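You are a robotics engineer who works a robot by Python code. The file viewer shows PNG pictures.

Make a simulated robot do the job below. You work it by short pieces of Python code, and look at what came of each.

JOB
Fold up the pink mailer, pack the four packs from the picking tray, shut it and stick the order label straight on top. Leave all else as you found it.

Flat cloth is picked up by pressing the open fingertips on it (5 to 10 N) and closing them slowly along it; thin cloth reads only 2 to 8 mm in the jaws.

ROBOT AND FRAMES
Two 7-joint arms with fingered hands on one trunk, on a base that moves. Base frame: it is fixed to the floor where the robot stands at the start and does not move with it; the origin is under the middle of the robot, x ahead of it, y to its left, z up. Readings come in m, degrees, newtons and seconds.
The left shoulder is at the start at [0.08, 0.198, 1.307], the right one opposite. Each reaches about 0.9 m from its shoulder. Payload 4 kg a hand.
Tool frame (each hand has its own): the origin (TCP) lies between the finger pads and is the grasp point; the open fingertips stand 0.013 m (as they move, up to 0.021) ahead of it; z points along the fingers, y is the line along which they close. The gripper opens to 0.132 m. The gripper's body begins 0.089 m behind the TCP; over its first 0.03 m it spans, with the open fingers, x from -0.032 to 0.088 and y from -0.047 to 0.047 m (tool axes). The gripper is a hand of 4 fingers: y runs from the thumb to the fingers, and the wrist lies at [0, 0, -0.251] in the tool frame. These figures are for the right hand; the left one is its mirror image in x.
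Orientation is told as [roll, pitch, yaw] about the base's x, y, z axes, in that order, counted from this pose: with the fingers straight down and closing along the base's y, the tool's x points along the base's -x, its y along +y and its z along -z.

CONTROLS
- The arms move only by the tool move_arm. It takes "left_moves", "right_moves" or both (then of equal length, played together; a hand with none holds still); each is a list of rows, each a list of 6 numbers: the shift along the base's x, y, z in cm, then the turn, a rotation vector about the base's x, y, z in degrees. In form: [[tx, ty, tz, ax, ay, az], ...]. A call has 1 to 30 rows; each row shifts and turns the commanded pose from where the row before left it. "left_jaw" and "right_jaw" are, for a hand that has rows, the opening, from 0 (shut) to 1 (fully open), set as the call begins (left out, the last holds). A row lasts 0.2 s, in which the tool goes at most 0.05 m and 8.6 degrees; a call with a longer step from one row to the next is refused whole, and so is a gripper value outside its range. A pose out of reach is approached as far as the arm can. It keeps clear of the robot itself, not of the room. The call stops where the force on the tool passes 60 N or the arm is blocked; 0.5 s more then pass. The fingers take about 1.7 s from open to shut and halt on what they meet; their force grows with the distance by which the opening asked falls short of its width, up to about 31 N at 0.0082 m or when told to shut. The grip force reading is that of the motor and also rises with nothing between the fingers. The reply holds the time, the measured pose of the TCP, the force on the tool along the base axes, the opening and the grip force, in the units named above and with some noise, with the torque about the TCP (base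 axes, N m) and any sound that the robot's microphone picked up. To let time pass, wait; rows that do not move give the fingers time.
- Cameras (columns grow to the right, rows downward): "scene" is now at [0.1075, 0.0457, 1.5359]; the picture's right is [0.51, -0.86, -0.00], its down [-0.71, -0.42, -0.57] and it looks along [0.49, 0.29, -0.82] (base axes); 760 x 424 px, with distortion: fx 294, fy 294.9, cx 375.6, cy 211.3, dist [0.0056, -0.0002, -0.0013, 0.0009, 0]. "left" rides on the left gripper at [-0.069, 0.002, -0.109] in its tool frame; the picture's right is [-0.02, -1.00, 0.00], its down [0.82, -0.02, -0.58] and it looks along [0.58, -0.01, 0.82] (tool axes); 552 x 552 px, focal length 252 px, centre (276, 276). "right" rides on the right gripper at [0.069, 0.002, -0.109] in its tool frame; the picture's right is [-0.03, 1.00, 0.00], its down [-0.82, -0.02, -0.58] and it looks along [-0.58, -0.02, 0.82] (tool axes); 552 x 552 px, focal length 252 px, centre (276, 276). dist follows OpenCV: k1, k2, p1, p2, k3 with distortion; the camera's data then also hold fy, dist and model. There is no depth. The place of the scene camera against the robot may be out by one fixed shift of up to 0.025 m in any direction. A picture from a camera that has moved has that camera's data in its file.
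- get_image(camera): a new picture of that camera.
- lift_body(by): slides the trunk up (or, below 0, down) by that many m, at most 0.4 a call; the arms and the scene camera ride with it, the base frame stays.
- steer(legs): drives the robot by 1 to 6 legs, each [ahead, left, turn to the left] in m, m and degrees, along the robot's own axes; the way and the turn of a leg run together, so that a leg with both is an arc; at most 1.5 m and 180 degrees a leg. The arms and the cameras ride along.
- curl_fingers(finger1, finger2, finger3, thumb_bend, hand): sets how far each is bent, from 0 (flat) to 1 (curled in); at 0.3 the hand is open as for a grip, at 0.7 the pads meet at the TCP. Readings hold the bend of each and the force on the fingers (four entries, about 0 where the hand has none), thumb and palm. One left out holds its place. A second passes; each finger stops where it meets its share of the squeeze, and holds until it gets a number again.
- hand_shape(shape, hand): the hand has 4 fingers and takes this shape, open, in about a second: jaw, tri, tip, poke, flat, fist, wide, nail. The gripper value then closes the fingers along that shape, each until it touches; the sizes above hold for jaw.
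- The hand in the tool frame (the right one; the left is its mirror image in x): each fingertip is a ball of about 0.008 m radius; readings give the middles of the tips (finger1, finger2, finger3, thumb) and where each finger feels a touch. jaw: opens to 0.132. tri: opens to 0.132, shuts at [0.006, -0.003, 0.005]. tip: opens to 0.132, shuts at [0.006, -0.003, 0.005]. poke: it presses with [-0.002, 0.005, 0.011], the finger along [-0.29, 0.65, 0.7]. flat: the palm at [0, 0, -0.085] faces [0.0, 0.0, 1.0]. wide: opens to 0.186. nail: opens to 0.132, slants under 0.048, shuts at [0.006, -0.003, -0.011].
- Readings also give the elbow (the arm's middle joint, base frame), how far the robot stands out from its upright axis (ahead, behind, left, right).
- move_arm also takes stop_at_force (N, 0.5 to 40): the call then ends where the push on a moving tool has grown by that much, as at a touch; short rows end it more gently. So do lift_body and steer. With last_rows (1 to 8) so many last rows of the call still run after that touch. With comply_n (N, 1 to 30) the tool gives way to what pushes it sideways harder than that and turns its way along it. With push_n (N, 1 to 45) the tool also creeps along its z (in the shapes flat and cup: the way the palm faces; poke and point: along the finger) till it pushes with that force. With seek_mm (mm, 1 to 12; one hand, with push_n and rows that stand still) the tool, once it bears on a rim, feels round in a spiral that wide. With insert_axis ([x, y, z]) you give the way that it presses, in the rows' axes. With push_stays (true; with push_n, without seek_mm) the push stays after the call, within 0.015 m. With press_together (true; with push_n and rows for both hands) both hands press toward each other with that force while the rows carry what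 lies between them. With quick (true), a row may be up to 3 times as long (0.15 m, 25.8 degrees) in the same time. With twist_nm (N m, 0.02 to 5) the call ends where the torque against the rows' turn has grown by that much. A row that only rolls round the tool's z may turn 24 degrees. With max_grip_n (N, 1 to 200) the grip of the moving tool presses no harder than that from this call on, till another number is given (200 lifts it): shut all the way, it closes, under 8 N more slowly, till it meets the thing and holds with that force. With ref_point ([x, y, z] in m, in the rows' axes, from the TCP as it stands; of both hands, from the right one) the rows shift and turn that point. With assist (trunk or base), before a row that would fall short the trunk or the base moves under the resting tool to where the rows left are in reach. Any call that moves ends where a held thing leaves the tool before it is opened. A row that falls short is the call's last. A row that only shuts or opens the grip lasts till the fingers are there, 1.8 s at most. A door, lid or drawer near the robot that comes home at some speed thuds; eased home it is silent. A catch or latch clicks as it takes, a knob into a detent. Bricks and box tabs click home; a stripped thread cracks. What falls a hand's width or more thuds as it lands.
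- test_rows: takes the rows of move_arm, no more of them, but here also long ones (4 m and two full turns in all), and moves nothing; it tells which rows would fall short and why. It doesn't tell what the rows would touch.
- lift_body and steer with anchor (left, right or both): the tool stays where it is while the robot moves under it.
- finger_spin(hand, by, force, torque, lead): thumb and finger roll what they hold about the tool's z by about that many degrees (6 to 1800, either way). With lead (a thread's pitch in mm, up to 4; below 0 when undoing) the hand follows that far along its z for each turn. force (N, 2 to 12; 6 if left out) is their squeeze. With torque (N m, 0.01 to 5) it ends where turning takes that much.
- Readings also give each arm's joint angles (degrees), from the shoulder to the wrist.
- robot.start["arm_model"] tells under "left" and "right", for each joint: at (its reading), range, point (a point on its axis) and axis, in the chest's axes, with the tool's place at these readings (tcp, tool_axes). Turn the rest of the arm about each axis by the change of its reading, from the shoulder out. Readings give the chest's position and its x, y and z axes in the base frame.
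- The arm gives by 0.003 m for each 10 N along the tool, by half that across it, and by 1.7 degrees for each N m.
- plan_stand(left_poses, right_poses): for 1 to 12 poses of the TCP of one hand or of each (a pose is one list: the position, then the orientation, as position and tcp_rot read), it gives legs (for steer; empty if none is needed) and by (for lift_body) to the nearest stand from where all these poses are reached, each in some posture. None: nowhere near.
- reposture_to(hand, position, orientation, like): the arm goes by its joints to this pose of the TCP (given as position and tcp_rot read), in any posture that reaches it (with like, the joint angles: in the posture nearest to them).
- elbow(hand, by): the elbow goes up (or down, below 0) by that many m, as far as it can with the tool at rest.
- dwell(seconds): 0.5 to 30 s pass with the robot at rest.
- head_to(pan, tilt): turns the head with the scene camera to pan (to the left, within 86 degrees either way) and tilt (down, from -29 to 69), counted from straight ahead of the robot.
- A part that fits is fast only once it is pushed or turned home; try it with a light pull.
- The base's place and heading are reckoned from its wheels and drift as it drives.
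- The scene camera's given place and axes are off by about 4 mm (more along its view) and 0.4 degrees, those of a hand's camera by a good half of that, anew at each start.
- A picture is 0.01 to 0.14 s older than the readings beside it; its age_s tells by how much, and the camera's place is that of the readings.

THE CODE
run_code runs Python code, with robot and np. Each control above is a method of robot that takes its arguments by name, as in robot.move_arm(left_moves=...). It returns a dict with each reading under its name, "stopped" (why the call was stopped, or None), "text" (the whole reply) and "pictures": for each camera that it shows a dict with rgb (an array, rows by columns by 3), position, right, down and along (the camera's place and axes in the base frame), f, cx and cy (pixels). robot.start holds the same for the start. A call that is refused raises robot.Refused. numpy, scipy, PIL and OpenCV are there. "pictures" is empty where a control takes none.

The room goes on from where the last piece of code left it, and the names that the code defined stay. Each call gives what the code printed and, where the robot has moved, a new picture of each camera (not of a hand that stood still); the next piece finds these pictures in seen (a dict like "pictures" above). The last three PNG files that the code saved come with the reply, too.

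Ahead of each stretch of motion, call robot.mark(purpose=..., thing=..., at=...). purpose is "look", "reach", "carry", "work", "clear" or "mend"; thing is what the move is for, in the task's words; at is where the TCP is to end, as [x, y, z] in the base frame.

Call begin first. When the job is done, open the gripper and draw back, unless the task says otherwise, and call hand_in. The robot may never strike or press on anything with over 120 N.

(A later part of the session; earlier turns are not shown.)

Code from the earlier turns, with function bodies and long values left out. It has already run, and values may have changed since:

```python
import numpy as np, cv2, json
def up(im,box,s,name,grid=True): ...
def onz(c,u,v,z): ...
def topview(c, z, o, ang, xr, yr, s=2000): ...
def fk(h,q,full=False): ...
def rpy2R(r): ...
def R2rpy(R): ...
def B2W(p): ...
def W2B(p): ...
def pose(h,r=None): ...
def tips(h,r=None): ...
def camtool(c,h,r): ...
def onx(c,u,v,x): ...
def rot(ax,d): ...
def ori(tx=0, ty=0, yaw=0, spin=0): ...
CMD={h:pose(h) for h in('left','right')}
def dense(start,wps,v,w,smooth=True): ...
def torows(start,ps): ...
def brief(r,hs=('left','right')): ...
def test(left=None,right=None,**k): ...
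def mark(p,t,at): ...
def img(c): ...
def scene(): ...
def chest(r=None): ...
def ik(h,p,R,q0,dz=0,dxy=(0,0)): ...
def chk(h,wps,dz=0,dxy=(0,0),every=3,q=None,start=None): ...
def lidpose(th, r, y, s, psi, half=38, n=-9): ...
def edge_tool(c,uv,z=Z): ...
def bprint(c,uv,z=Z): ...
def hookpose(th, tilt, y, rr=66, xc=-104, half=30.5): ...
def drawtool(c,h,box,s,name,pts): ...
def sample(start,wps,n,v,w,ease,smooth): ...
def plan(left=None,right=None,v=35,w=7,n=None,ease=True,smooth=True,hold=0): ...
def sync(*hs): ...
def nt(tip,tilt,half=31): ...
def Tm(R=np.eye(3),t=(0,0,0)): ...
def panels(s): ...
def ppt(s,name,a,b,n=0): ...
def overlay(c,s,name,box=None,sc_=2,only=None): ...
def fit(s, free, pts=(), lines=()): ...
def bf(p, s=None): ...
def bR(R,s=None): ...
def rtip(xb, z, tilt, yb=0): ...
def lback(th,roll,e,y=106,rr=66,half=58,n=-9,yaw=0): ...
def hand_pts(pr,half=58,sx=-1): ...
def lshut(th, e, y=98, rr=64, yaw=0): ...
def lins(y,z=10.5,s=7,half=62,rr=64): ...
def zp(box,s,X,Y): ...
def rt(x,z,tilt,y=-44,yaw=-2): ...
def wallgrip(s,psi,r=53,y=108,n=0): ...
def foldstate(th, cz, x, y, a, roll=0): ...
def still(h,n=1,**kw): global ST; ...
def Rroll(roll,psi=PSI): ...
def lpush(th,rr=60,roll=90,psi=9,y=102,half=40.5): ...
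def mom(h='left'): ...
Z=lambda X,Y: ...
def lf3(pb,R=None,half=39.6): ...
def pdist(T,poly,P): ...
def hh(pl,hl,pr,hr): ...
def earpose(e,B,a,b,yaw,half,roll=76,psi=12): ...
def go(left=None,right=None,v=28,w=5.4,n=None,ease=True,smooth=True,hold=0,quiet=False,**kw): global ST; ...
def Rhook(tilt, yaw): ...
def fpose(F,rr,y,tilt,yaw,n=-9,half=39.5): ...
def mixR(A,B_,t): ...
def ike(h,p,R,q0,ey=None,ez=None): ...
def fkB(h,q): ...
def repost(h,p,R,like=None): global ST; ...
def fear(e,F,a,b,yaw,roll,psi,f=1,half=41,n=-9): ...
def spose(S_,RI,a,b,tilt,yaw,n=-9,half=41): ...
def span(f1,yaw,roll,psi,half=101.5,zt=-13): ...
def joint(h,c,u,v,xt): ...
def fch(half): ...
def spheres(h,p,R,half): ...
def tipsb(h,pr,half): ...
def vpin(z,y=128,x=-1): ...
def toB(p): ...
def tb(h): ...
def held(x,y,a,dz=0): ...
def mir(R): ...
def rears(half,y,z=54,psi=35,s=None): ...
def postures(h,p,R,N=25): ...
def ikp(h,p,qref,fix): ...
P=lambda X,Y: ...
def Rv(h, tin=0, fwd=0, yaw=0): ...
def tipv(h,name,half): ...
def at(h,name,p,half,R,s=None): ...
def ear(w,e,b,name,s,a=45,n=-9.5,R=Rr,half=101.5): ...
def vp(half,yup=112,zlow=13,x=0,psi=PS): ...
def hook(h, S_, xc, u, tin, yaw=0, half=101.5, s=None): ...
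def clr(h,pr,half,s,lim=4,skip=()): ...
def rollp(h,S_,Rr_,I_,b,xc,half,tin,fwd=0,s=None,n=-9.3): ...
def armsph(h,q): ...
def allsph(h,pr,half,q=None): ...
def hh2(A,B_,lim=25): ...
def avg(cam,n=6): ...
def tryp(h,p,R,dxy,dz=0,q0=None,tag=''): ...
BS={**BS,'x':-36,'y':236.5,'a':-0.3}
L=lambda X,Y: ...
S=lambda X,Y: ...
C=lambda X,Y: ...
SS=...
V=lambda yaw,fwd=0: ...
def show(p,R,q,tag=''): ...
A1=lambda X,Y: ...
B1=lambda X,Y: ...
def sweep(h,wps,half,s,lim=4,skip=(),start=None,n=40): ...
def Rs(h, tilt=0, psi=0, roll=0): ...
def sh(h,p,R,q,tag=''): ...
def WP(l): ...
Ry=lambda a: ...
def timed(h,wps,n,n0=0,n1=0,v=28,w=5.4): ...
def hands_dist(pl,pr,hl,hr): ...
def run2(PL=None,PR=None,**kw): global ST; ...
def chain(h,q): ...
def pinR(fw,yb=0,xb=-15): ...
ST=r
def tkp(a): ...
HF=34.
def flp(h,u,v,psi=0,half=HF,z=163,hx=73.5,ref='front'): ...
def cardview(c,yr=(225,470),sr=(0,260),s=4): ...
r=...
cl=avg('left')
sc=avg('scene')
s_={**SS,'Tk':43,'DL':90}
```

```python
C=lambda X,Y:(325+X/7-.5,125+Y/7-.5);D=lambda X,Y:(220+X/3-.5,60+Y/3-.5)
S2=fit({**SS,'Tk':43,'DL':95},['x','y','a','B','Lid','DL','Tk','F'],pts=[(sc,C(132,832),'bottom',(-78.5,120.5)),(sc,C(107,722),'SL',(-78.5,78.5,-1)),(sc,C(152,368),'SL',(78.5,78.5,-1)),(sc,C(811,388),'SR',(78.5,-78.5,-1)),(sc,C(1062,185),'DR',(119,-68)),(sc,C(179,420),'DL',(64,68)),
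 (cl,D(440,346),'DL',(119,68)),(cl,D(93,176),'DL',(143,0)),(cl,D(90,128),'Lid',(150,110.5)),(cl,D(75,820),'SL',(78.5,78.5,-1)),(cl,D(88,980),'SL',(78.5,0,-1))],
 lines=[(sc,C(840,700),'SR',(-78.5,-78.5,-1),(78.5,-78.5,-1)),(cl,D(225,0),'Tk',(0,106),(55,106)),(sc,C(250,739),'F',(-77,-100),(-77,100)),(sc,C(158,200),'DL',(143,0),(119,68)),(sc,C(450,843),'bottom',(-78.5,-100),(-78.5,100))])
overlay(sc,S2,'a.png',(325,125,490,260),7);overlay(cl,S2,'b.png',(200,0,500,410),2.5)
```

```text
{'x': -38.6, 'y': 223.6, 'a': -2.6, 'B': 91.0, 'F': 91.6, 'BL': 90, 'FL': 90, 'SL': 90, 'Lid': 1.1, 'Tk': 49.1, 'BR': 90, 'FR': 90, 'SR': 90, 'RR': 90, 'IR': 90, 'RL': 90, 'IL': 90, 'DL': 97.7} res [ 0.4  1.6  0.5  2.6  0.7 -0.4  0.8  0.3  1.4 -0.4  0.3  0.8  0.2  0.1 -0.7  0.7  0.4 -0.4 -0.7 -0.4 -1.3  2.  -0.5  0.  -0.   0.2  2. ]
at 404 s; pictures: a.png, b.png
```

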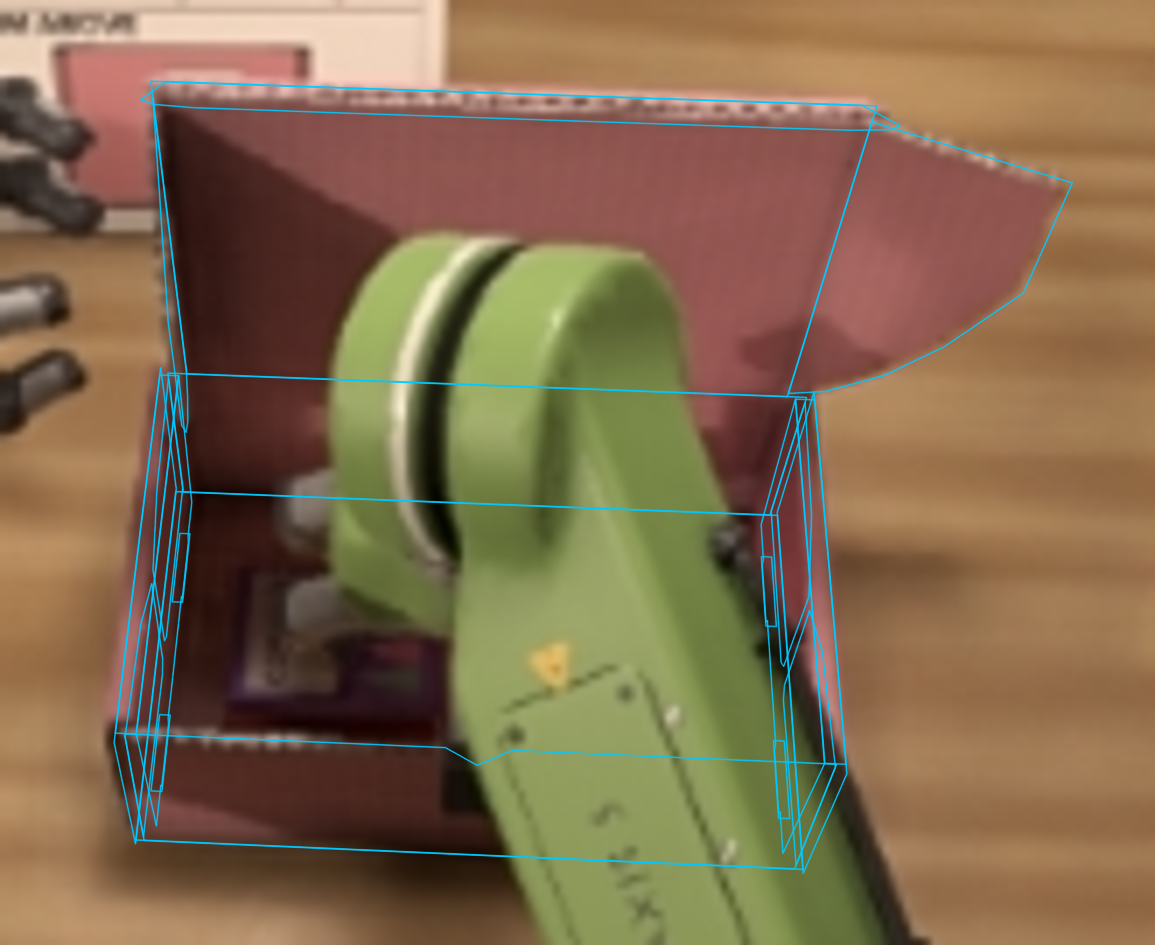

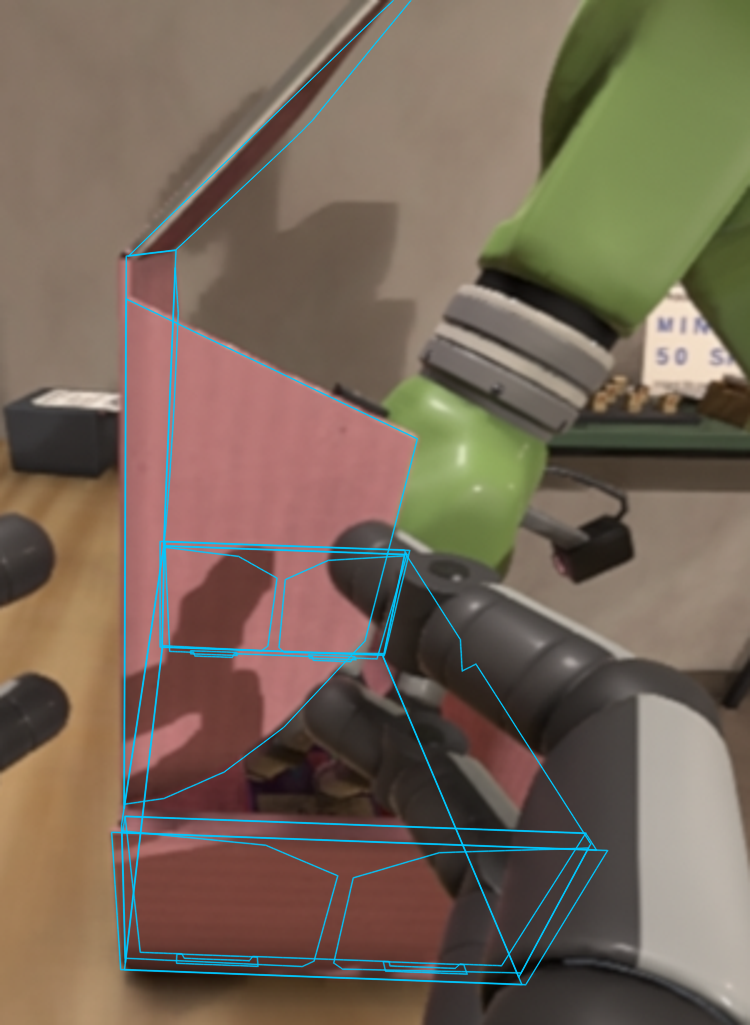

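```python
pLw=CMD['left'];SS={**S2,'x':-38,'a':-2.3,'F':88,'Tk':46,'DL':97};BS.update(x=-38,y=223.6,a=-2.3)
def shw(h,p,R,q,tag=''):
    q,ep,er,pts=ik(h,np.array(p,float),R,q);print(tag,np.round(p),q.round(0),'ERR %.0f %.0f'%(ep,er) if ep>1 or er>.5 else '','elb',pts[3].round(0),'wr',pts[5].round(0));return q
qA=ST['right_joint angles'];qB=[25,27,38,31,130,-153,60]
for nm,q0 in(('A',qA),('B',qB)):
    print('branch',nm)
    for t,ps in((0,10),(30,10),(45,0),(45,15),(55,0),(60,10)):
        shw('right',bf((125,-165,160)),bR(Rs('right',t,ps)),q0,'flap0 %d %d'%(t,ps));shw('right',bf((70,-68,160)),bR(Rs('right',t,ps)),q0,'   flap1')
    for ro in(1,-1):
        Rl=rot('z',-10)@Rhook(75,0)@rot('z',0 if ro==1 else 180)
        shw('right',(70,-325,70),Rl,q0,'label %d'%ro)
        shw('right',bf((-50,-19,100)),bR(Rhook(60,0)@rot('z',0 if ro==1 else 180)),q0,'place %d'%ro)
```

```text
branch A
flap0 0 10 [ 80.  54. 160.] [ 24.  70. -12.  29. 163. 163.  92.] ERR 44 35 elb [-199.  -58.  339.] wr [  78. -182.  287.]
   flap1 [ 29. 153. 160.] [ 16.  74. -12.  14. 163. 163.  84.] ERR 38 39 elb [-177.  -19.  361.] wr [100. -99. 253.]
flap0 30 10 [ 80.  54. 160.] [ 22.  57. -12.  65. 163. 160. 118.] ERR 24 13 elb [-226.  -32.  267.] wr [  52. -142.  335.]
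   flap1 [ 29. 153. 160.] [ 13.  44. -12.  89. 163. 163. 131.] ERR 17 14 elb [-261.   19.  209.] wr [ 12. -44. 336.]
flap0 45 0 [ 80.  54. 160.] [ 19.  60. -12.  59. 163. 152. 117.] ERR 2 1 elb [-212.  -23.  284.] wr [  74. -121.  341.]
   flap1 [ 29. 153. 160.] [ 11.  37.   5.  78. 163. 157. 129.]  elb [-255.   28.  217.] wr [ 22. -25. 338.]
flap0 45 15 [ 80.  54. 160.] [ 19.  52. -12.  78. 163. 150. 136.] ERR 6 5 elb [-237.  -13.  244.] wr [  35. -105.  355.]
   flap1 [ 29. 153. 160.] [ 10.  40. -12. 100. 163. 151. 149.] ERR 4 4 elb [-276.   36.  192.] wr [-18.  -8. 351.]
flap0 55 0 [ 80.  54. 160.] [ 16.  44.  25.  39. 157. 147. 120.]  elb [-215.   -7.  307.] wr [ 75. -90. 366.]
   flap1 [ 29. 153. 160.] [  7.  23.  40.  55. 153. 155. 128.]  elb [-260.   44.  254.] wr [ 24.   9. 366.]
flap0 60 10 [ 80.  54. 160.] [ 15.  36.  31.  46. 154. 146. 132.]  elb [-230.    5.  287.] wr [ 54. -69. 378.]
   flap1 [ 29. 153. 160.] [  5.  19.  42.  62. 149. 152. 140.]  elb [-273.   54.  243.] wr [  3.  30. 378.]
label 1 [  70 -325   70] [ 32.  24. -12.  86. 163.  32. 171.] ERR 18 26 elb [-371.   -3.  144.] wr [-112. -167.  154.]
place 1 [-89. 207. 100.] [-31.  -4. -12. 142. 127.  96. 171.] ERR 13 11 elb [-509.   61.  114.] wr [-281.  198.  268.]
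label -1 [  70 -325   70] [ 48.   9.  47.  24.  90. -43. 104.]  elb [-366.  -65.  224.] wr [-169. -283.  135.]
place -1 [-89. 207. 100.] [-38. -45.  49. 103. 120.  72.  25.]  elb [-545.   30.  169.] wr [-306.  215.  226.]
branch B
flap0 0 10 [ 80.  54. 160.] [  27.   63.  -12.   19.  132. -130.   26.] ERR 1 1 elb [-221.  -66.  300.] wr [  24. -191.  162.]
   flap1 [ 29. 153. 160.] [  20.   14.   35.   39.  131. -120.   39.]  elb [-310.    9.  208.] wr [-24. -93. 160.]
flap0 30 10 [ 80.  54. 160.] [  24.   36.   28.   34.  109. -131.   50.]  elb [-247.  -35.  276.] wr [  34. -159.  286.]
   flap1 [ 29. 153. 160.] [  16.   11.   44.   54.  108. -128.   61.]  elb [-306.   21.  221.] wr [-17. -60. 286.]
flap0 45 0 [ 80.  54. 160.] [  19.   46.   23.   33.  102. -143.   53.]  elb [-216.  -23.  310.] wr [  73. -124.  338.]
   flap1 [ 29. 153. 160.] [  11.   20.   44.   48.  106. -145.   68.]  elb [-269.   30.  255.] wr [ 22. -25. 338.]
flap0 45 15 [ 80.  54. 160.] [  20.   30.   35.   44.   97. -134.   62.]  elb [-254.  -13.  270.] wr [  28. -116.  338.]
   flap1 [ 29. 153. 160.] [  11.   10.   47.   61.   96. -133.   74.]  elb [-305.   37.  226.] wr [-24. -17. 338.]
flap0 55 0 [ 80.  54. 160.] [  16.   44.   27.   37.   96. -147.   58.]  elb [-216.   -7.  309.] wr [ 75. -90. 366.]
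   flap1 [ 29. 153. 160.] [   7.   21.   46.   49.  101. -151.   75.]  elb [-264.   44.  263.] wr [ 24.   9. 366.]
flap0 60 10 [ 80.  54. 160.] [  15.   35.   34.   44.   90. -144.   67.]  elb [-232.    5.  291.] wr [ 54. -69. 378.]
   flap1 [ 29. 153. 160.] [   5.   16.   49.   56.   93. -148.   83.]  elb [-277.   54.  253.] wr [  3.  30. 378.]
label 1 [  70 -325   70] [ 48.  17.  18.  54.  79. -47. -61.]  elb [-373.  -57.  175.] wr [-169. -283.  135.]
place 1 [-89. 207. 100.] [-38. -29.  25. 118. -16. -78.  62.]  elb [-538.   35.  137.] wr [-306.  215.  226.]
label -1 [  70 -325   70] [ 48.  10.  59.   3. 100. -42.  91.]  elb [-357.  -75.  262.] wr [-169. -283.  135.]
place -1 [-89. 207. 100.] [-38. -65.  80.  81. 119.  62.  37.]  elb [-549.   27.  229.] wr [-306.  215.  226.]
at 404 s; pictures: none, as the robot has not moved
```

```python
up(sc['rgb'],(540,60,760,424),3,'a.png')
def jsim(h,q0,q1,n=11):
    for t in np.linspace(0,1,n):
        q=np.array(q0)*(1-t)+np.array(q1)*t;c,A=chest();tt,a,pts=fk(h,q,True);print(q.round(0),'tcp',W2B(c+A@tt).round(0),'wr',W2B(c+A@pts[5]).round(0))
qs=shw('right',(-20,-110,230),Rv('right',0,50),qA,'start');qe=shw('right',(70,-40,230),Rs('right',0,30),qB,'end');jsim('right',qs,qe)
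```

```text
start [ -20 -110  230] [ 33.   1.  32. 111. 163. 122.  29.]  elb [-386.    4.  165.] wr [-212. -110.  392.]
end [ 70 -40 230] [  37.   27.   34.   32.  131. -120.   44.]  elb [-300.  -72.  252.] wr [ -56. -258.  230.]
[ 33.   1.  32. 111. 163. 122.  29.] tcp [ -20. -110.  230.] wr [-212. -110.  392.]
[ 34.   4.  32. 103. 160.  98.  30.] tcp [  11. -211.  246.] wr [-187. -130.  378.]
[ 34.   6.  33.  95. 157.  74.  32.] tcp [  28. -292.  284.] wr [-163. -149.  364.]
[ 35.   9.  33.  87. 153.  50.  33.] tcp [  41. -340.  336.] wr [-141. -167.  348.]
[ 35.  11.  33.  80. 150.  25.  35.] tcp [  56. -353.  390.] wr [-121. -185.  332.]
[ 35.  14.  33.  72. 147.   1.  36.] tcp [  76. -331.  433.] wr [-104. -200.  316.]
[ 36.  16.  33.  64. 144. -23.  38.] tcp [  99. -280.  451.] wr [ -90. -215.  298.]
[ 36.  19.  33.  56. 141. -47.  39.] tcp [ 119. -212.  437.] wr [ -77. -228.  281.]
[ 36.  22.  33.  48. 138. -72.  41.] tcp [ 125. -140.  391.] wr [ -68. -240.  264.]
[ 37.  24.  34.  40. 134. -96.  42.] tcp [110. -79. 318.] wr [ -60. -249.  247.]
[  37.   27.   34.   32.  131. -120.   44.] tcp [ 70. -40. 230.] wr [ -56. -258.  230.]
at 404 s; pictures: a.png
```

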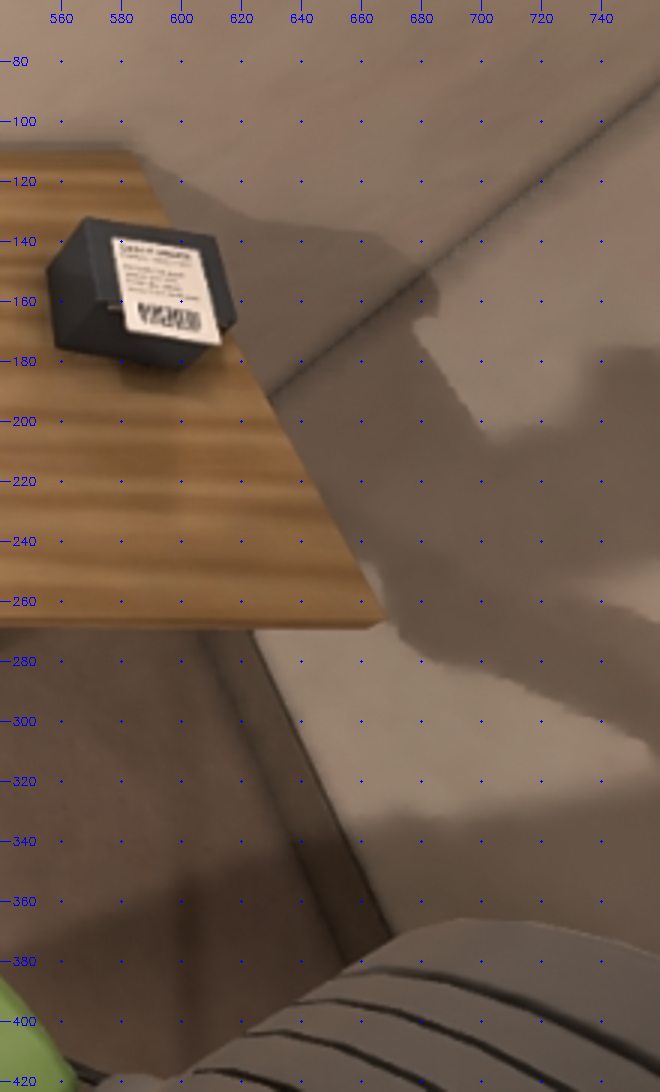

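```python
print(W2B(onz(sc,630,320,0.0)).round(0))
RH=Rhook(22,0);HL=20.
ppl=np.array([-13,33,34.5])-RH@np.array([0,-HL,5]);print(ppl)
wl=WP([((0,170,168),Rs('left',12,8)),((-42,140,160),Ry(12)@Rs('left',45,8)),((-42,70,138),Ry(20)@Rs('left',78,0)),((-22,36,105),RH),(ppl+[-2,0,30],RH),(ppl+[0,0,7],RH)])
wr=WP([((-3,3,80),Rv('right',0,22)),((-6,-25,124),Rv('right',0,21)),((-8,-150,140),Rv('right',0,22))])+[(np.array([-30,-165,200.]),Rv('right',0,28))]
print(sweep('left',wl,HL,SS,12,n=60),sweep('right',wr,46,SS,12,n=60))
q=chk('left',wl,every=4);q=chk('right',wr,every=4)
N=26
PLs=timed('left',wl,N,3,0,v=36,w=7);PRs=timed('right',wr,N,0,8,v=36,w=7)
print([hands_dist(a,b,HL,46)[0] for a,b in zip(PLs,PRs)])
rl=torows(CMD['left'],PLs);rr=torows(CMD['right'],PRs)
print(np.linalg.norm(np.array(rl)[:,:3],axis=1).max(),np.linalg.norm(np.array(rl)[:,3:],axis=1).max(),np.linalg.norm(np.array(rr)[:,:3],axis=1).max())
print(robot.test_rows(left_moves=rl,right_moves=rr)['text'])
```

```text
[-124. -954. -800.]
[ 3.6706 33.     46.6281]
{'f1m|DL-': 9, 'f1d|DL-': 9, 'f1d|DL+': 10, 'f1m|DL+': 9, 'f2m|DL-': 7, 'f2d|DL-': 8, 'f2m|DL+': 8, 'f2d|DL+': 8} {}
0 [ -2. 384. 166.] [  19.   17.   37.   36.  137. -138.   51.]  elb [-296.  535.  223.] wr [ -8. 635. 187.]
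4 [-57. 387. 166.] [  20.   -8.   56.   63.  122. -138.   62.]  elb [-374.  510.  200.] wr [-93. 611. 273.]
8 [-75. 360. 159.] [   9.  -17.   60.   81.   99. -138.   65.]  elb [-400.  483.  195.] wr [-132.  527.  338.]
12 [-77. 314. 146.] [ -11.  -16.   58.   90.   71. -140.   71.]  elb [-398.  449.  192.] wr [-152.  399.  369.]
16 [-50. 258.  96.] [ -31.   -3.   45.   83.   38. -133.   73.]  elb [-378.  401.  185.] wr [-144.  262.  329.]
18 [-33. 256.  54.] [ -30.    0.   38.   80.   32. -122.   66.]  elb [-376.  402.  175.] wr [-127.  260.  287.]
0 [-38. 228.  62.] [-24. -12.  53.  76. 129. 120.  72.]  elb [-395.  115.  186.] wr [-132.  231.  295.]
4 [-47. 177. 129.] [-17. -17.  67.  76. 123. 135.  56.]  elb [-393.  102.  212.] wr [-138.  181.  364.]
8 [-52.  74. 140.] [ -1. -23.  71.  80. 128. 135.  42.]  elb [-408.   74.  213.] wr [-146.   78.  373.]
12 [-49. -23. 159.] [ 15. -21.  73.  78. 136. 135.  29.]  elb [-401.   48.  220.] wr [-152.  -20.  388.]
16 [ -38. -118.  185.] [ 29. -11.  72.  69. 143. 135.  17.]  elb [-375.    8.  239.] wr [-151. -117.  409.]
18 [ -30. -165.  200.] [ 35.  -3.  70.  63. 146. 134.  13.]  elb [-359.  -19.  254.] wr [-148. -165.  422.]
[87, 82, 83, 100, 124, 156, 187, 216, 241, 264, 287, 310, 332, 355, 376, 396, 405, 391, 367, 344, 317, 289, 275, 272, 274, 275]
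2.7131434675742123 5.047752805704191 3.2161971552830275
every row is in reach
left fingertips at the last pose, as now bent (base frame): [[0.388, 0.607, 0.862], [0.378, 0.642, 0.862], [0.317, 0.624, 0.836], [0.328, 0.589, 0.835]]
right fingertips at the last pose, as now bent (base frame): [[0.464, 0.255, 0.988], [0.494, 0.267, 1.005], [0.523, 0.182, 1.005], [0.492, 0.171, 0.988]]
at 404 s; pictures: scene
```

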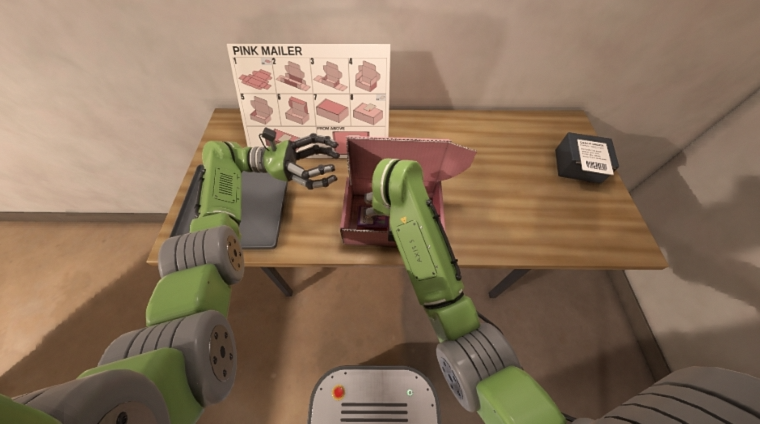

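```python
wl=WP([((-2,172,168),Rs('left',12,8)),((-48,142,160),Ry(12)@Rs('left',45,8)),((-48,70,138),Ry(20)@Rs('left',78,0)),((-22,36,105),RH),(ppl+[-2,0,30],RH),(ppl+[0,0,6],RH)])
PLs=timed('left',wl,N,3,0,v=36,w=7)
mark('reach','mailer (hold it down)',bf(ppl))
r=run2(PLs,PRs,left_jaw=24/186,right_jaw=52/186)
tb('left')
```

```text
t 410.4 stopped: None
  left p [-34.5 255.4  52.9] z [ 0.38 -0.02 -0.93] y [ 0.93 -0.04  0.38] F [ 1.5 -0.2  0. ] M [-0.04  0.04  0.01] gap 0.0229 ff [0.0, 0.1, 0.0, 0.0, 0.0, 0.1] q [-30.0, -3.5, 43.7, 76.7, 30.4, -119.5, 65.0]
  right p [ -30.7 -165.6  202.2] z [ 0.47  0.   -0.88] y [-0.  1.  0.] F [0.1 0.8 0.2] M [-0.02 -0.   -0.01] gap 0.052 ff [0.0, 0.0, 0.0, 0.0, 0.0, 0.0] q [35.0, -3.2, 69.8, 64.2, 145.6, 135.7, 12.2]
  > left joints allow a turn about the tool's z of: [240.0, -110.0]
  > right joints allow a turn about the tool's z of: [180.0, -190.0]
  > stops so far: 2
  f1 [21.5 13.6 55.6] None
  f2 [22.6 49.9 55.7] None
  f3 [-14.5  50.1  41.1] None
  th [-14.   14.2  39.6] None
at 410 s; pictures: scene, right, left
```

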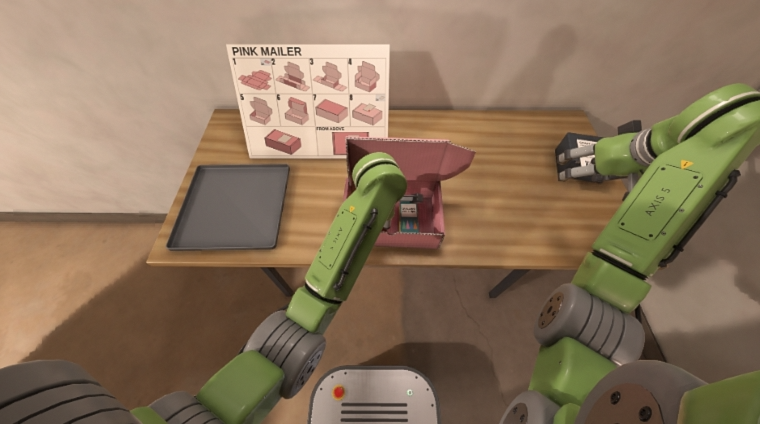

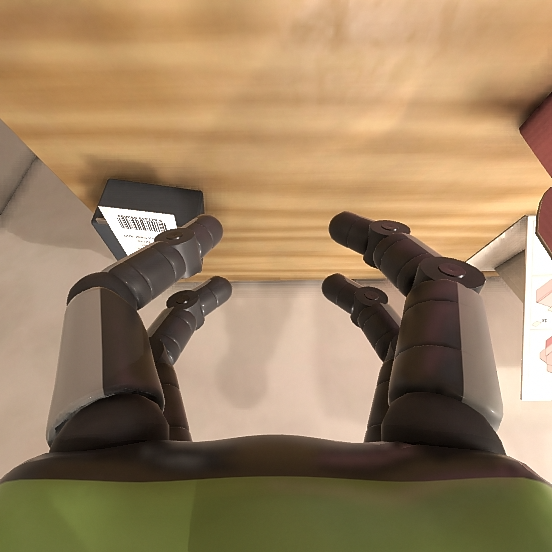

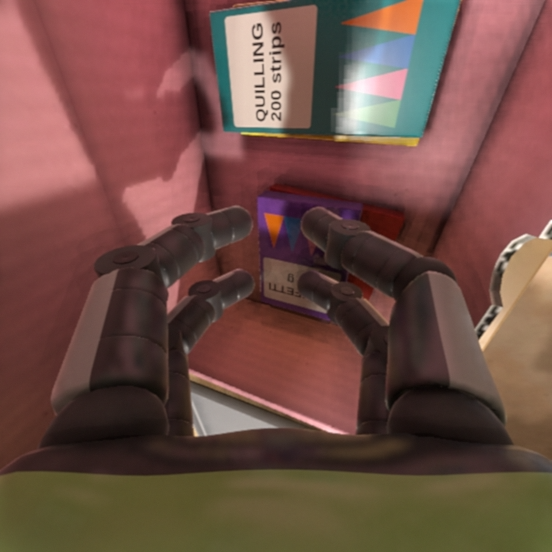

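```python
cD2=avg('right')
pe=np.array([45,-165,235.]);Re=Rs('right',0,28)
qe=shw('right',pe,Re,qB,'end')
mark('reach','mailer right dust flap',pe)
try: r=repost('right',pe,Re,like=qe)
except robot.Refused as e: print('refused',e)
print(toB(pose('left')[0]).round(1))
```

```text
end [  45. -165.  235.] [  48.   71.  -12.   19.  138. -138.   39.] ERR 3 1 elb [-274. -167.  341.] wr [ -80. -382.  238.]
solution.py:74: UserWarning: Gimbal lock detected. Setting third angle to zero since it is not possible to uniquely determine all angles.
refused it found no way there; nothing moved
[ 2.2 31.9 52.9]
at 410 s; pictures: scene
```

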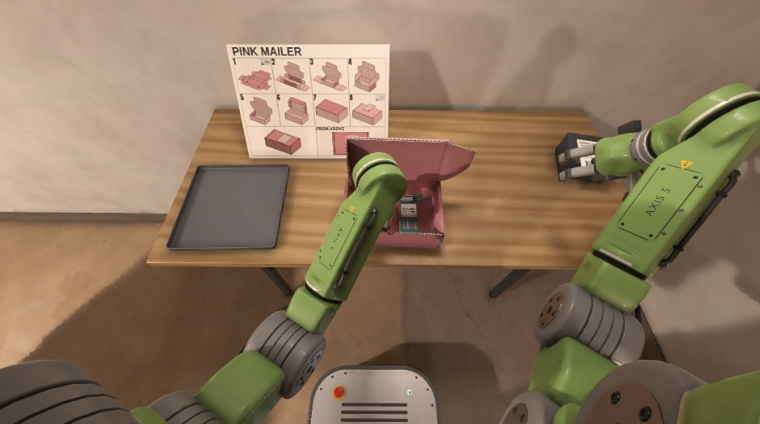

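```python
pe=np.array([30,-130,235.]);Re=Rs('right',8,32)
qe=shw('right',pe,Re,qB,'end');jsim('right',ST['right_joint angles'],qe)
mark('reach','mailer right dust flap',pe)
try: r=repost('right',pe,Re,like=qe)
except robot.Refused as e: print('refused',e)
print(toB(pose('left')[0]).round(1))
```

```text
end [  30. -130.  235.] [  47.   32.   33.   30.  132. -133.   53.]  elb [-312. -117.  276.] wr [-102. -341.  270.]
[ 35.  -3.  70.  64. 146. 136.  12.] tcp [ -32. -165.  202.] wr [-150. -166.  424.]
[ 36.   0.  66.  61. 144. 109.  16.] tcp [ -16. -279.  209.] wr [-138. -185.  408.]
[ 37.   4.  63.  57. 143.  82.  20.] tcp [  -1. -370.  251.] wr [-128. -204.  391.]
[ 39.   7.  59.  54. 142.  55.  24.] tcp [  16. -426.  315.] wr [-119. -223.  375.]
[ 40.  11.  55.  50. 140.  28.  29.] tcp [  40. -440.  384.] wr [-112. -242.  359.]
[ 41.  15.  52.  47. 139.   1.  33.] tcp [  67. -414.  439.] wr [-107. -260.  343.]
[ 42.  18.  48.  44. 138. -26.  37.] tcp [  92. -357.  465.] wr [-103. -277.  328.]
[ 43.  22.  44.  40. 136. -53.  41.] tcp [ 107. -283.  454.] wr [-100. -295.  313.]
[ 44.  25.  41.  37. 135. -80.  45.] tcp [ 104. -210.  406.] wr [ -99. -311.  298.]
[  46.   29.   37.   33.  134. -107.   49.] tcp [  78. -155.  328.] wr [-100. -326.  284.]
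[  47.   32.   33.   30.  132. -133.   53.] tcp [  30. -130.  235.] wr [-102. -341.  270.]
t 416.1 stopped: None
  right p [  29.9 -131.1  234.7] z [ 0.52  0.84 -0.14] y [ 0.85 -0.53 -0.  ] F [ 0.2 -0.8  1.3] M [-0.01 -0.02 -0.06] gap 0.0522 ff [0.1, 0.0, 0.0, 0.1, 0.1, 0.0] q [46.9, 34.1, 26.4, 38.2, 134.0, -134.4, 56.7]
  > stops so far: 2
[ 2.2 31.5 52.4]
at 416 s; pictures: scene, right
```

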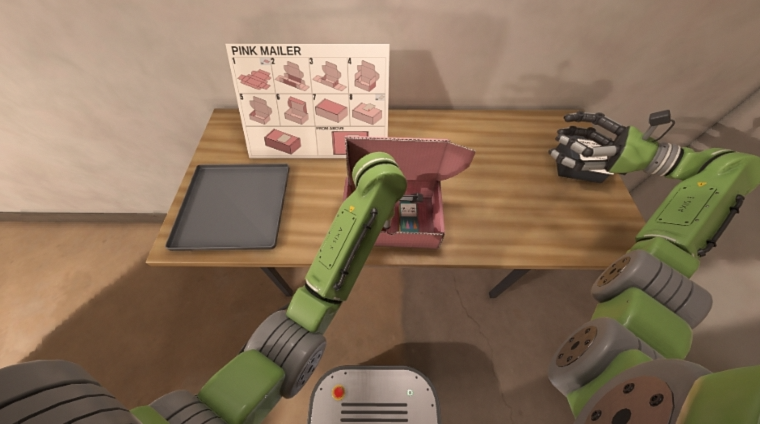

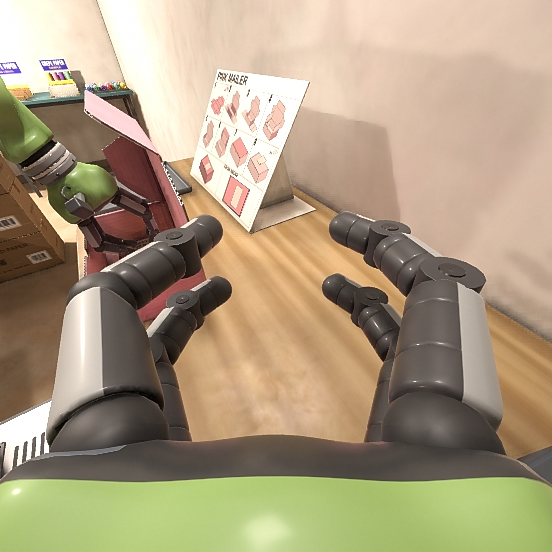

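```python
wr=WP([flp('right',-26,-125,20,z=180),flp('right',-29,-75,15,z=165),flp('right',-28,-57,14)])
print(sweep('right',wr,HF,SS,8));q=chk('right',wr)
wl=WP([(ppl+[0,0,-8],RH)])
t=test(left=wl,right=wr,v=26)
if 'every row' in t['text']:
    mark('reach','mailer right dust flap',wr[-1][0])
    r=go(left=wl,right=wr,v=26)
    cr=avg('right');sc=avg('scene');overlay(cr,SS,'a.png',None,1.8);tb('right')
```

```text
{'f3d|DR-': 3, 'thd|DR-': 4, 'f3m|DR-': 4, 'thm|DR-': 5}
0 [  44. -114.  221.] [  44.   38.   22.   35.  133. -132.   51.]  elb [-300. -116.  264.] wr [ -80. -330.  250.]
3 [ 76. -55. 189.] [  37.   49.    8.   25.  133. -129.   37.]  elb [-262. -104.  277.] wr [ -27. -284.  196.]
6 [ 88.  13. 166.] [  31.   64.  -12.   19.  131. -128.   26.]  elb [-227.  -86.  301.] wr [  11. -226.  166.]
7 [ 88.  38. 163.] [  28.   56.   -8.   28.  132. -127.   31.]  elb [-235.  -67.  273.] wr [  17. -203.  163.]
10 rows: every row is in reach
left fingertips at the last pose, as now bent (base frame): [[0.374, 0.603, 0.841], [0.365, 0.638, 0.841], [0.329, 0.627, 0.826], [0.34, 0.593, 0.825]]
right fingertips at the last pose, as now bent (base frame): [[0.571, 0.457, 0.981], [0.571, 0.457, 0.945], [0.503, 0.454, 0.945], [0.503, 0.454, 0.982]]
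t 418.6 stopped: None
  left p [-35.  253.5  44.1] z [ 0.38 -0.02 -0.93] y [ 0.92 -0.04  0.38] F [-0.5  0.1 10.1] M [-0.05  0.18  0.02] gap 0.0246 ff [0.0, 0.0, 3.1, 0.0, 7.7, 0.1] q [-30.0, -3.0, 41.6, 77.4, 29.7, -117.8, 64.3]
  right p [ 88.4  39.2 163.3] z [ 0.28  0.96 -0.  ] y [ 0.96 -0.28  0.  ] F [ 0.6 -1.1 -0.2] M [-0.03 -0.01 -0.02] gap 0.0522 ff [0.1, 0.0, 0.0, 0.0, 0.0, 0.0] q [28.4, 54.1, -4.1, 26.0, 131.9, -126.9, 30.4]
  > left_touch: [-, -, [0.0183, -0.0174, 0.0141], [-0.0172, -0.0188, 0.0131]]
  > left joints allow a turn about the tool's z of: [240.0, -110.0]
  > right joints allow a turn about the tool's z of: [150.0, -200.0]
  > stops so far: 2
  f1 [ 167.6 -182.7  181.7] None
  f2 [ 168.1 -182.5  145.5] None
  f3 [ 101.8 -165.6  144.6] None
  th [ 102.3 -166.4  183.2] None
at 419 s; pictures: scene, right, left, a.png
```

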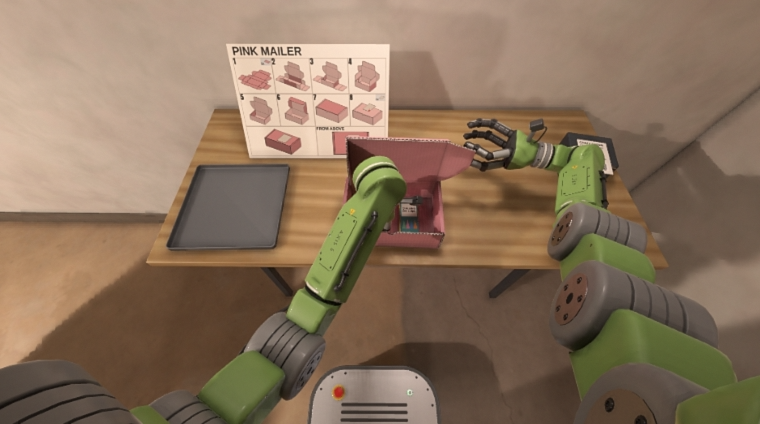

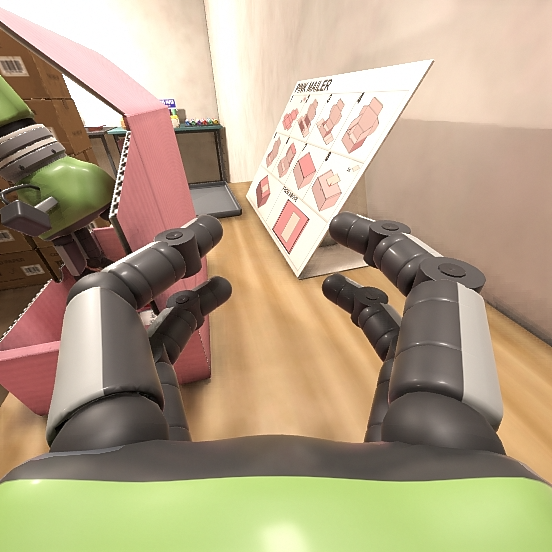

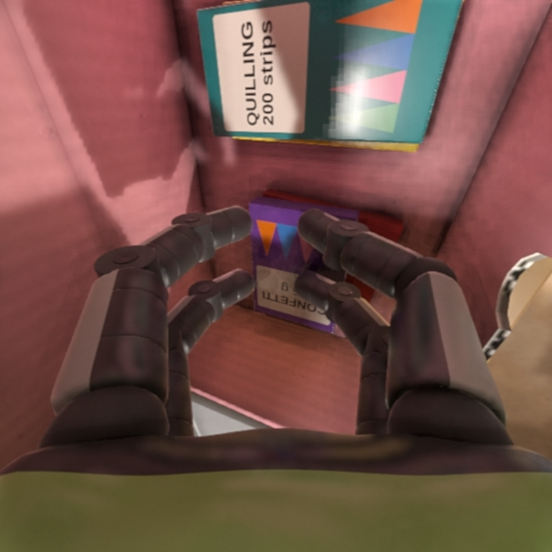

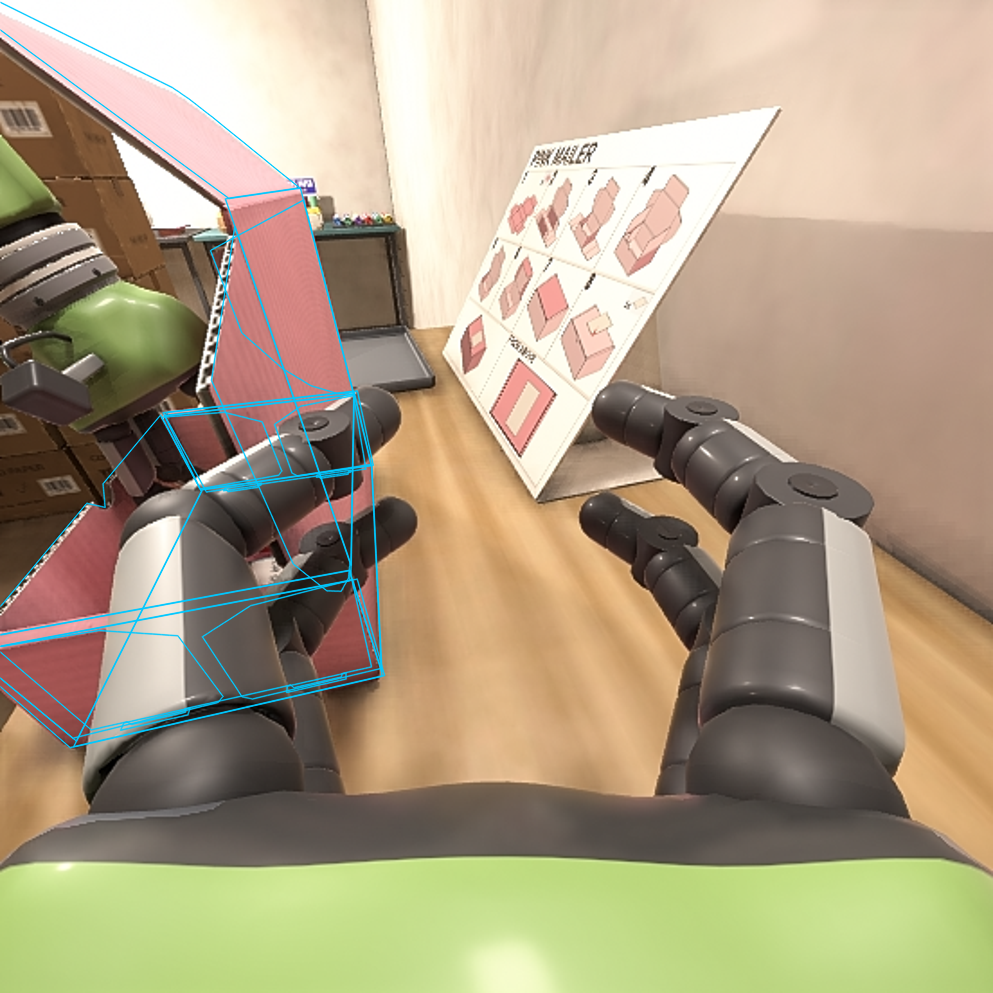

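```python
cD3=cr
mark('work','mailer right dust flap',bf(flp('right',4,40,0,ref='mid')[0]))
wr=WP([flp('right',-5,-56,12),flp('right',20,-53,8),flp('right',43,-41,5),flp('right',56,-20,2),flp('right',57.5,-4,0),flp('right',56,18,0)])
r=go(right=wr,v=11)
tb('right');brief(r,('left',))
cr=avg('right');s_={**SS,'DR':118};overlay(cr,s_,'a.png',None,1.8)
```

```text
t 422.1 stopped: None
  right p [  8.5 125.1 164. ] z [ 0.04  1.   -0.  ] y [ 1.   -0.04  0.  ] F [ 0.9 -2.4  0.5] M [ 0.01 -0.    0.09] gap 0.052 ff [0.1, 0.0, 0.7, 0.1, 0.8, 0.0] q [22.1, 29.7, 12.2, 47.3, 144.7, -141.6, 54.0]
  > left_touch: [-, -, [0.0179, -0.0193, 0.0144], [-0.0158, -0.0209, 0.014]]
  > right_touch: [-, -, [-0.0141, -0.0363, 0.0153], [0.0183, -0.0311, 0.0118]]
  > right joints allow a turn about the tool's z of: [130.0, -220.0]
  > stops so far: 2
  f1 [ 84.2 -91.7 182.4] None
  f2 [ 84.6 -91.4 146.2] None
  f3 [ 15.3 -91.7 146.1] [ 14.2 -81.3 149.8]
  th [ 16.6 -90.2 181.4] [ 19.3 -84.7 182.2]
t 422.1 stopped: None
  left p [-34.4 255.2  46.4] z [ 0.38 -0.02 -0.92] y [ 0.92 -0.04  0.38] F [ 0.2  0.5 13. ] M [-0.09  0.13 -0.01] gap 0.024 ff [0.0, 0.1, 1.9, 0.0, 10.7, 0.0] q [-30.0, -2.9, 41.7, 77.4, 29.9, -117.8, 64.3]
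  > left_touch: [-, -, [0.0179, -0.0193, 0.0144], [-0.0158, -0.0209, 0.014]]
  > right_touch: [-, -, [-0.0141, -0.0363, 0.0153], [0.0183, -0.0311, 0.0118]]
  > right joints allow a turn about the tool's z of: [130.0, -220.0]
  > stops so far: 2
at 422 s; pictures: scene, right, a.png
```

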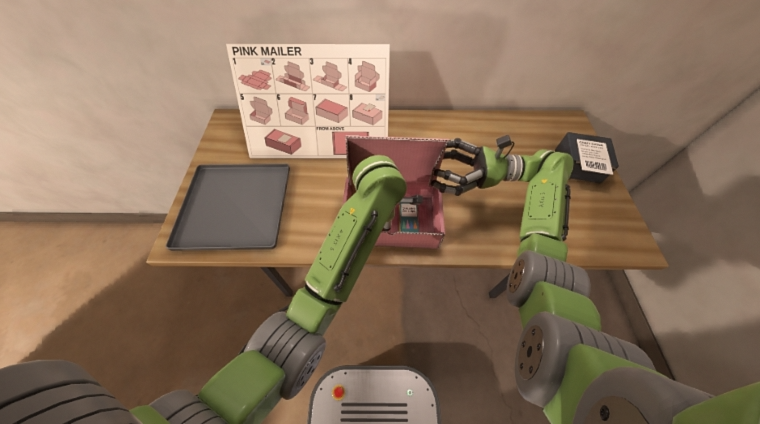

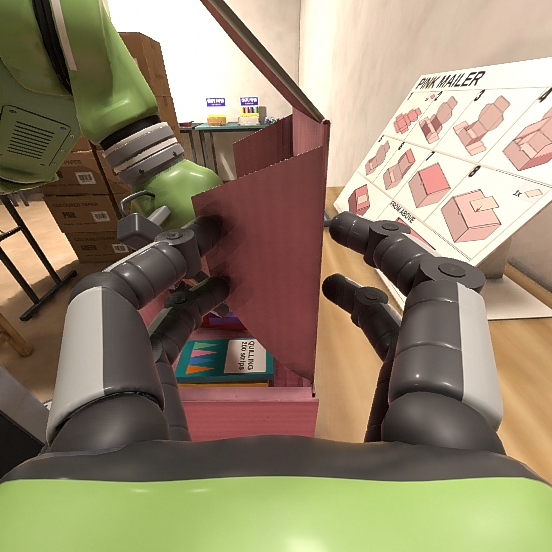

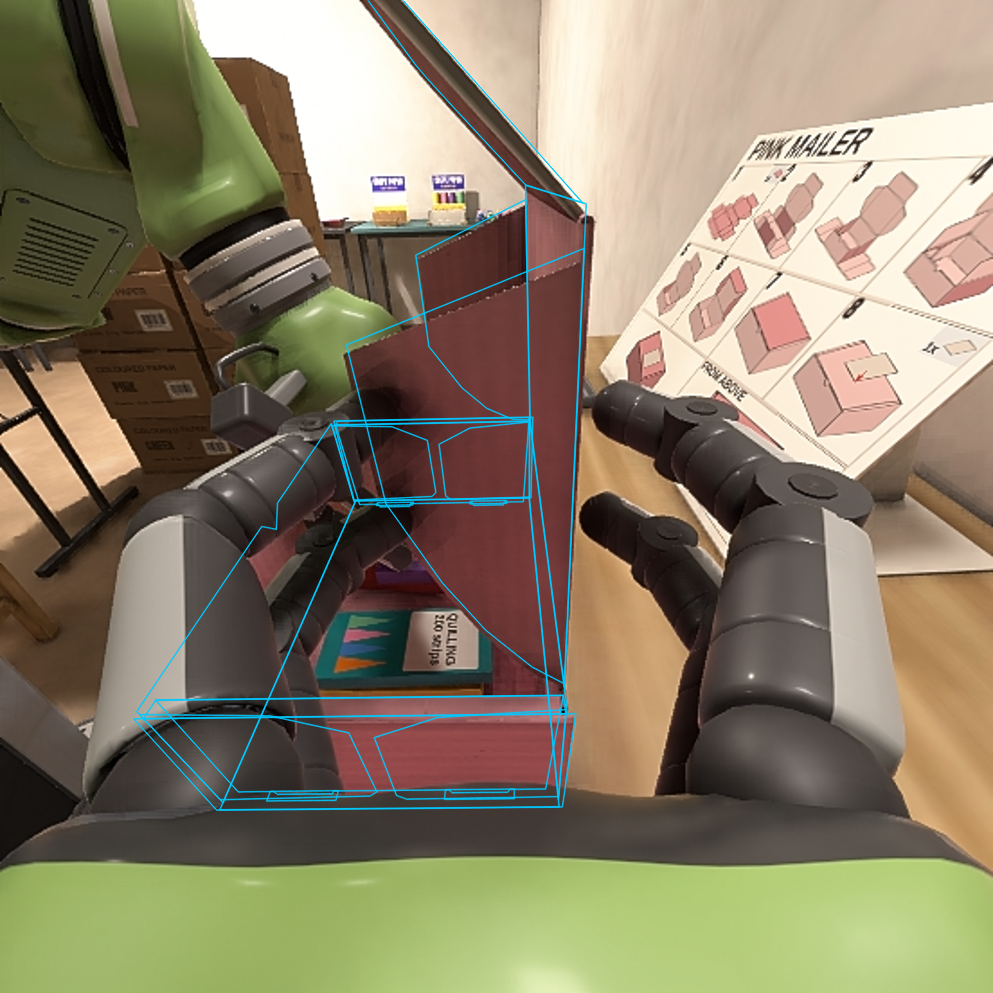

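```python
r=go(right=WP([flp('right',14,36,0,ref='mid')]),n=3,right_jaw=28/186,max_grip_n=14,quiet=True)
r=go(right=WP([flp('right',5,37,0,ref='mid')]),n=3,hold=8,right_jaw=0)
tb('right')
if r['right_finger_gap']<0.019:
    mark('clear','mailer right dust flap',bf(flp('right',50,-32,0)[0]))
    r=go(right=WP([flp('right',14,32,0,ref='mid'),flp('right',52,18,0),flp('right',54,-5,0),flp('right',48,-32,2)]),v=10,right_jaw=52/186)
cr=avg('right');sc=avg('scene');s_={**SS,'DR':97};overlay(cr,s_,'a.png',None,1.8);overlay(sc,s_,'b.png',(325,110,490,260),6)
```

```text
t 425.7 stopped: None
  right p [ 28.5 143.2 163.8] z [ 0.04  1.   -0.  ] y [ 1.   -0.04  0.  ] F [-0.4 -2.2  2.2] M [-0.01  0.    0.01] gap 0.0149 ff [6.6, 8.4, 7.6, 0.0, 7.3, 0.0] q [19.6, 33.1, 10.1, 44.4, 140.5, -136.6, 48.6]
  > left_mean force: [-0.8, 0.74, 11.79]
  > left_touch: [-, -, [0.0166, -0.019, 0.0139], [-0.0145, -0.0216, 0.0127]]
  > right_mean force: [0.77, -1.68, 2.37]
  > right_touch: [[0.0179, 0.0036, 0.0019], [-0.0191, 0.0034, 0.0026], [-0.0178, -0.0037, 0.0037], [0.0182, -0.0057, 0.0047]]
  > right joints allow a turn about the tool's z of: [140.0, -220.0]
  > stops so far: 2
  f1 [ 78.  -75.7 181.4] [ 73.2 -75.8 181.7]
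  f2 [ 79.9 -74.4 146.2] [ 73.2 -75.2 144.7]
  f3 [ 61.2 -74.8 145.4] [ 66.1 -74.1 146. ]
  th [ 58.5 -75.2 182. ] [ 63.9 -72.9 182. ]
t 428.1 stopped: None
  right p [ 15.1  74.9 164.4] z [0.08 1.   0.  ] y [ 1.   -0.08  0.  ] F [-0.1  0.7  0.2] M [ 0.    0.   -0.01] gap 0.0517 ff [0.1, 0.0, 0.0, 0.0, 0.1, 0.0] q [27.2, 35.6, 10.0, 39.9, 148.4, -148.0, 55.1]
  > left_touch: [-, -, [0.0164, -0.0186, 0.0141], [-0.0148, -0.0206, 0.0142]]
  > right joints allow a turn about the tool's z of: [130.0, -230.0]
  > stops so far: 2
at 428 s; pictures: scene, right, a.png, b.png
```

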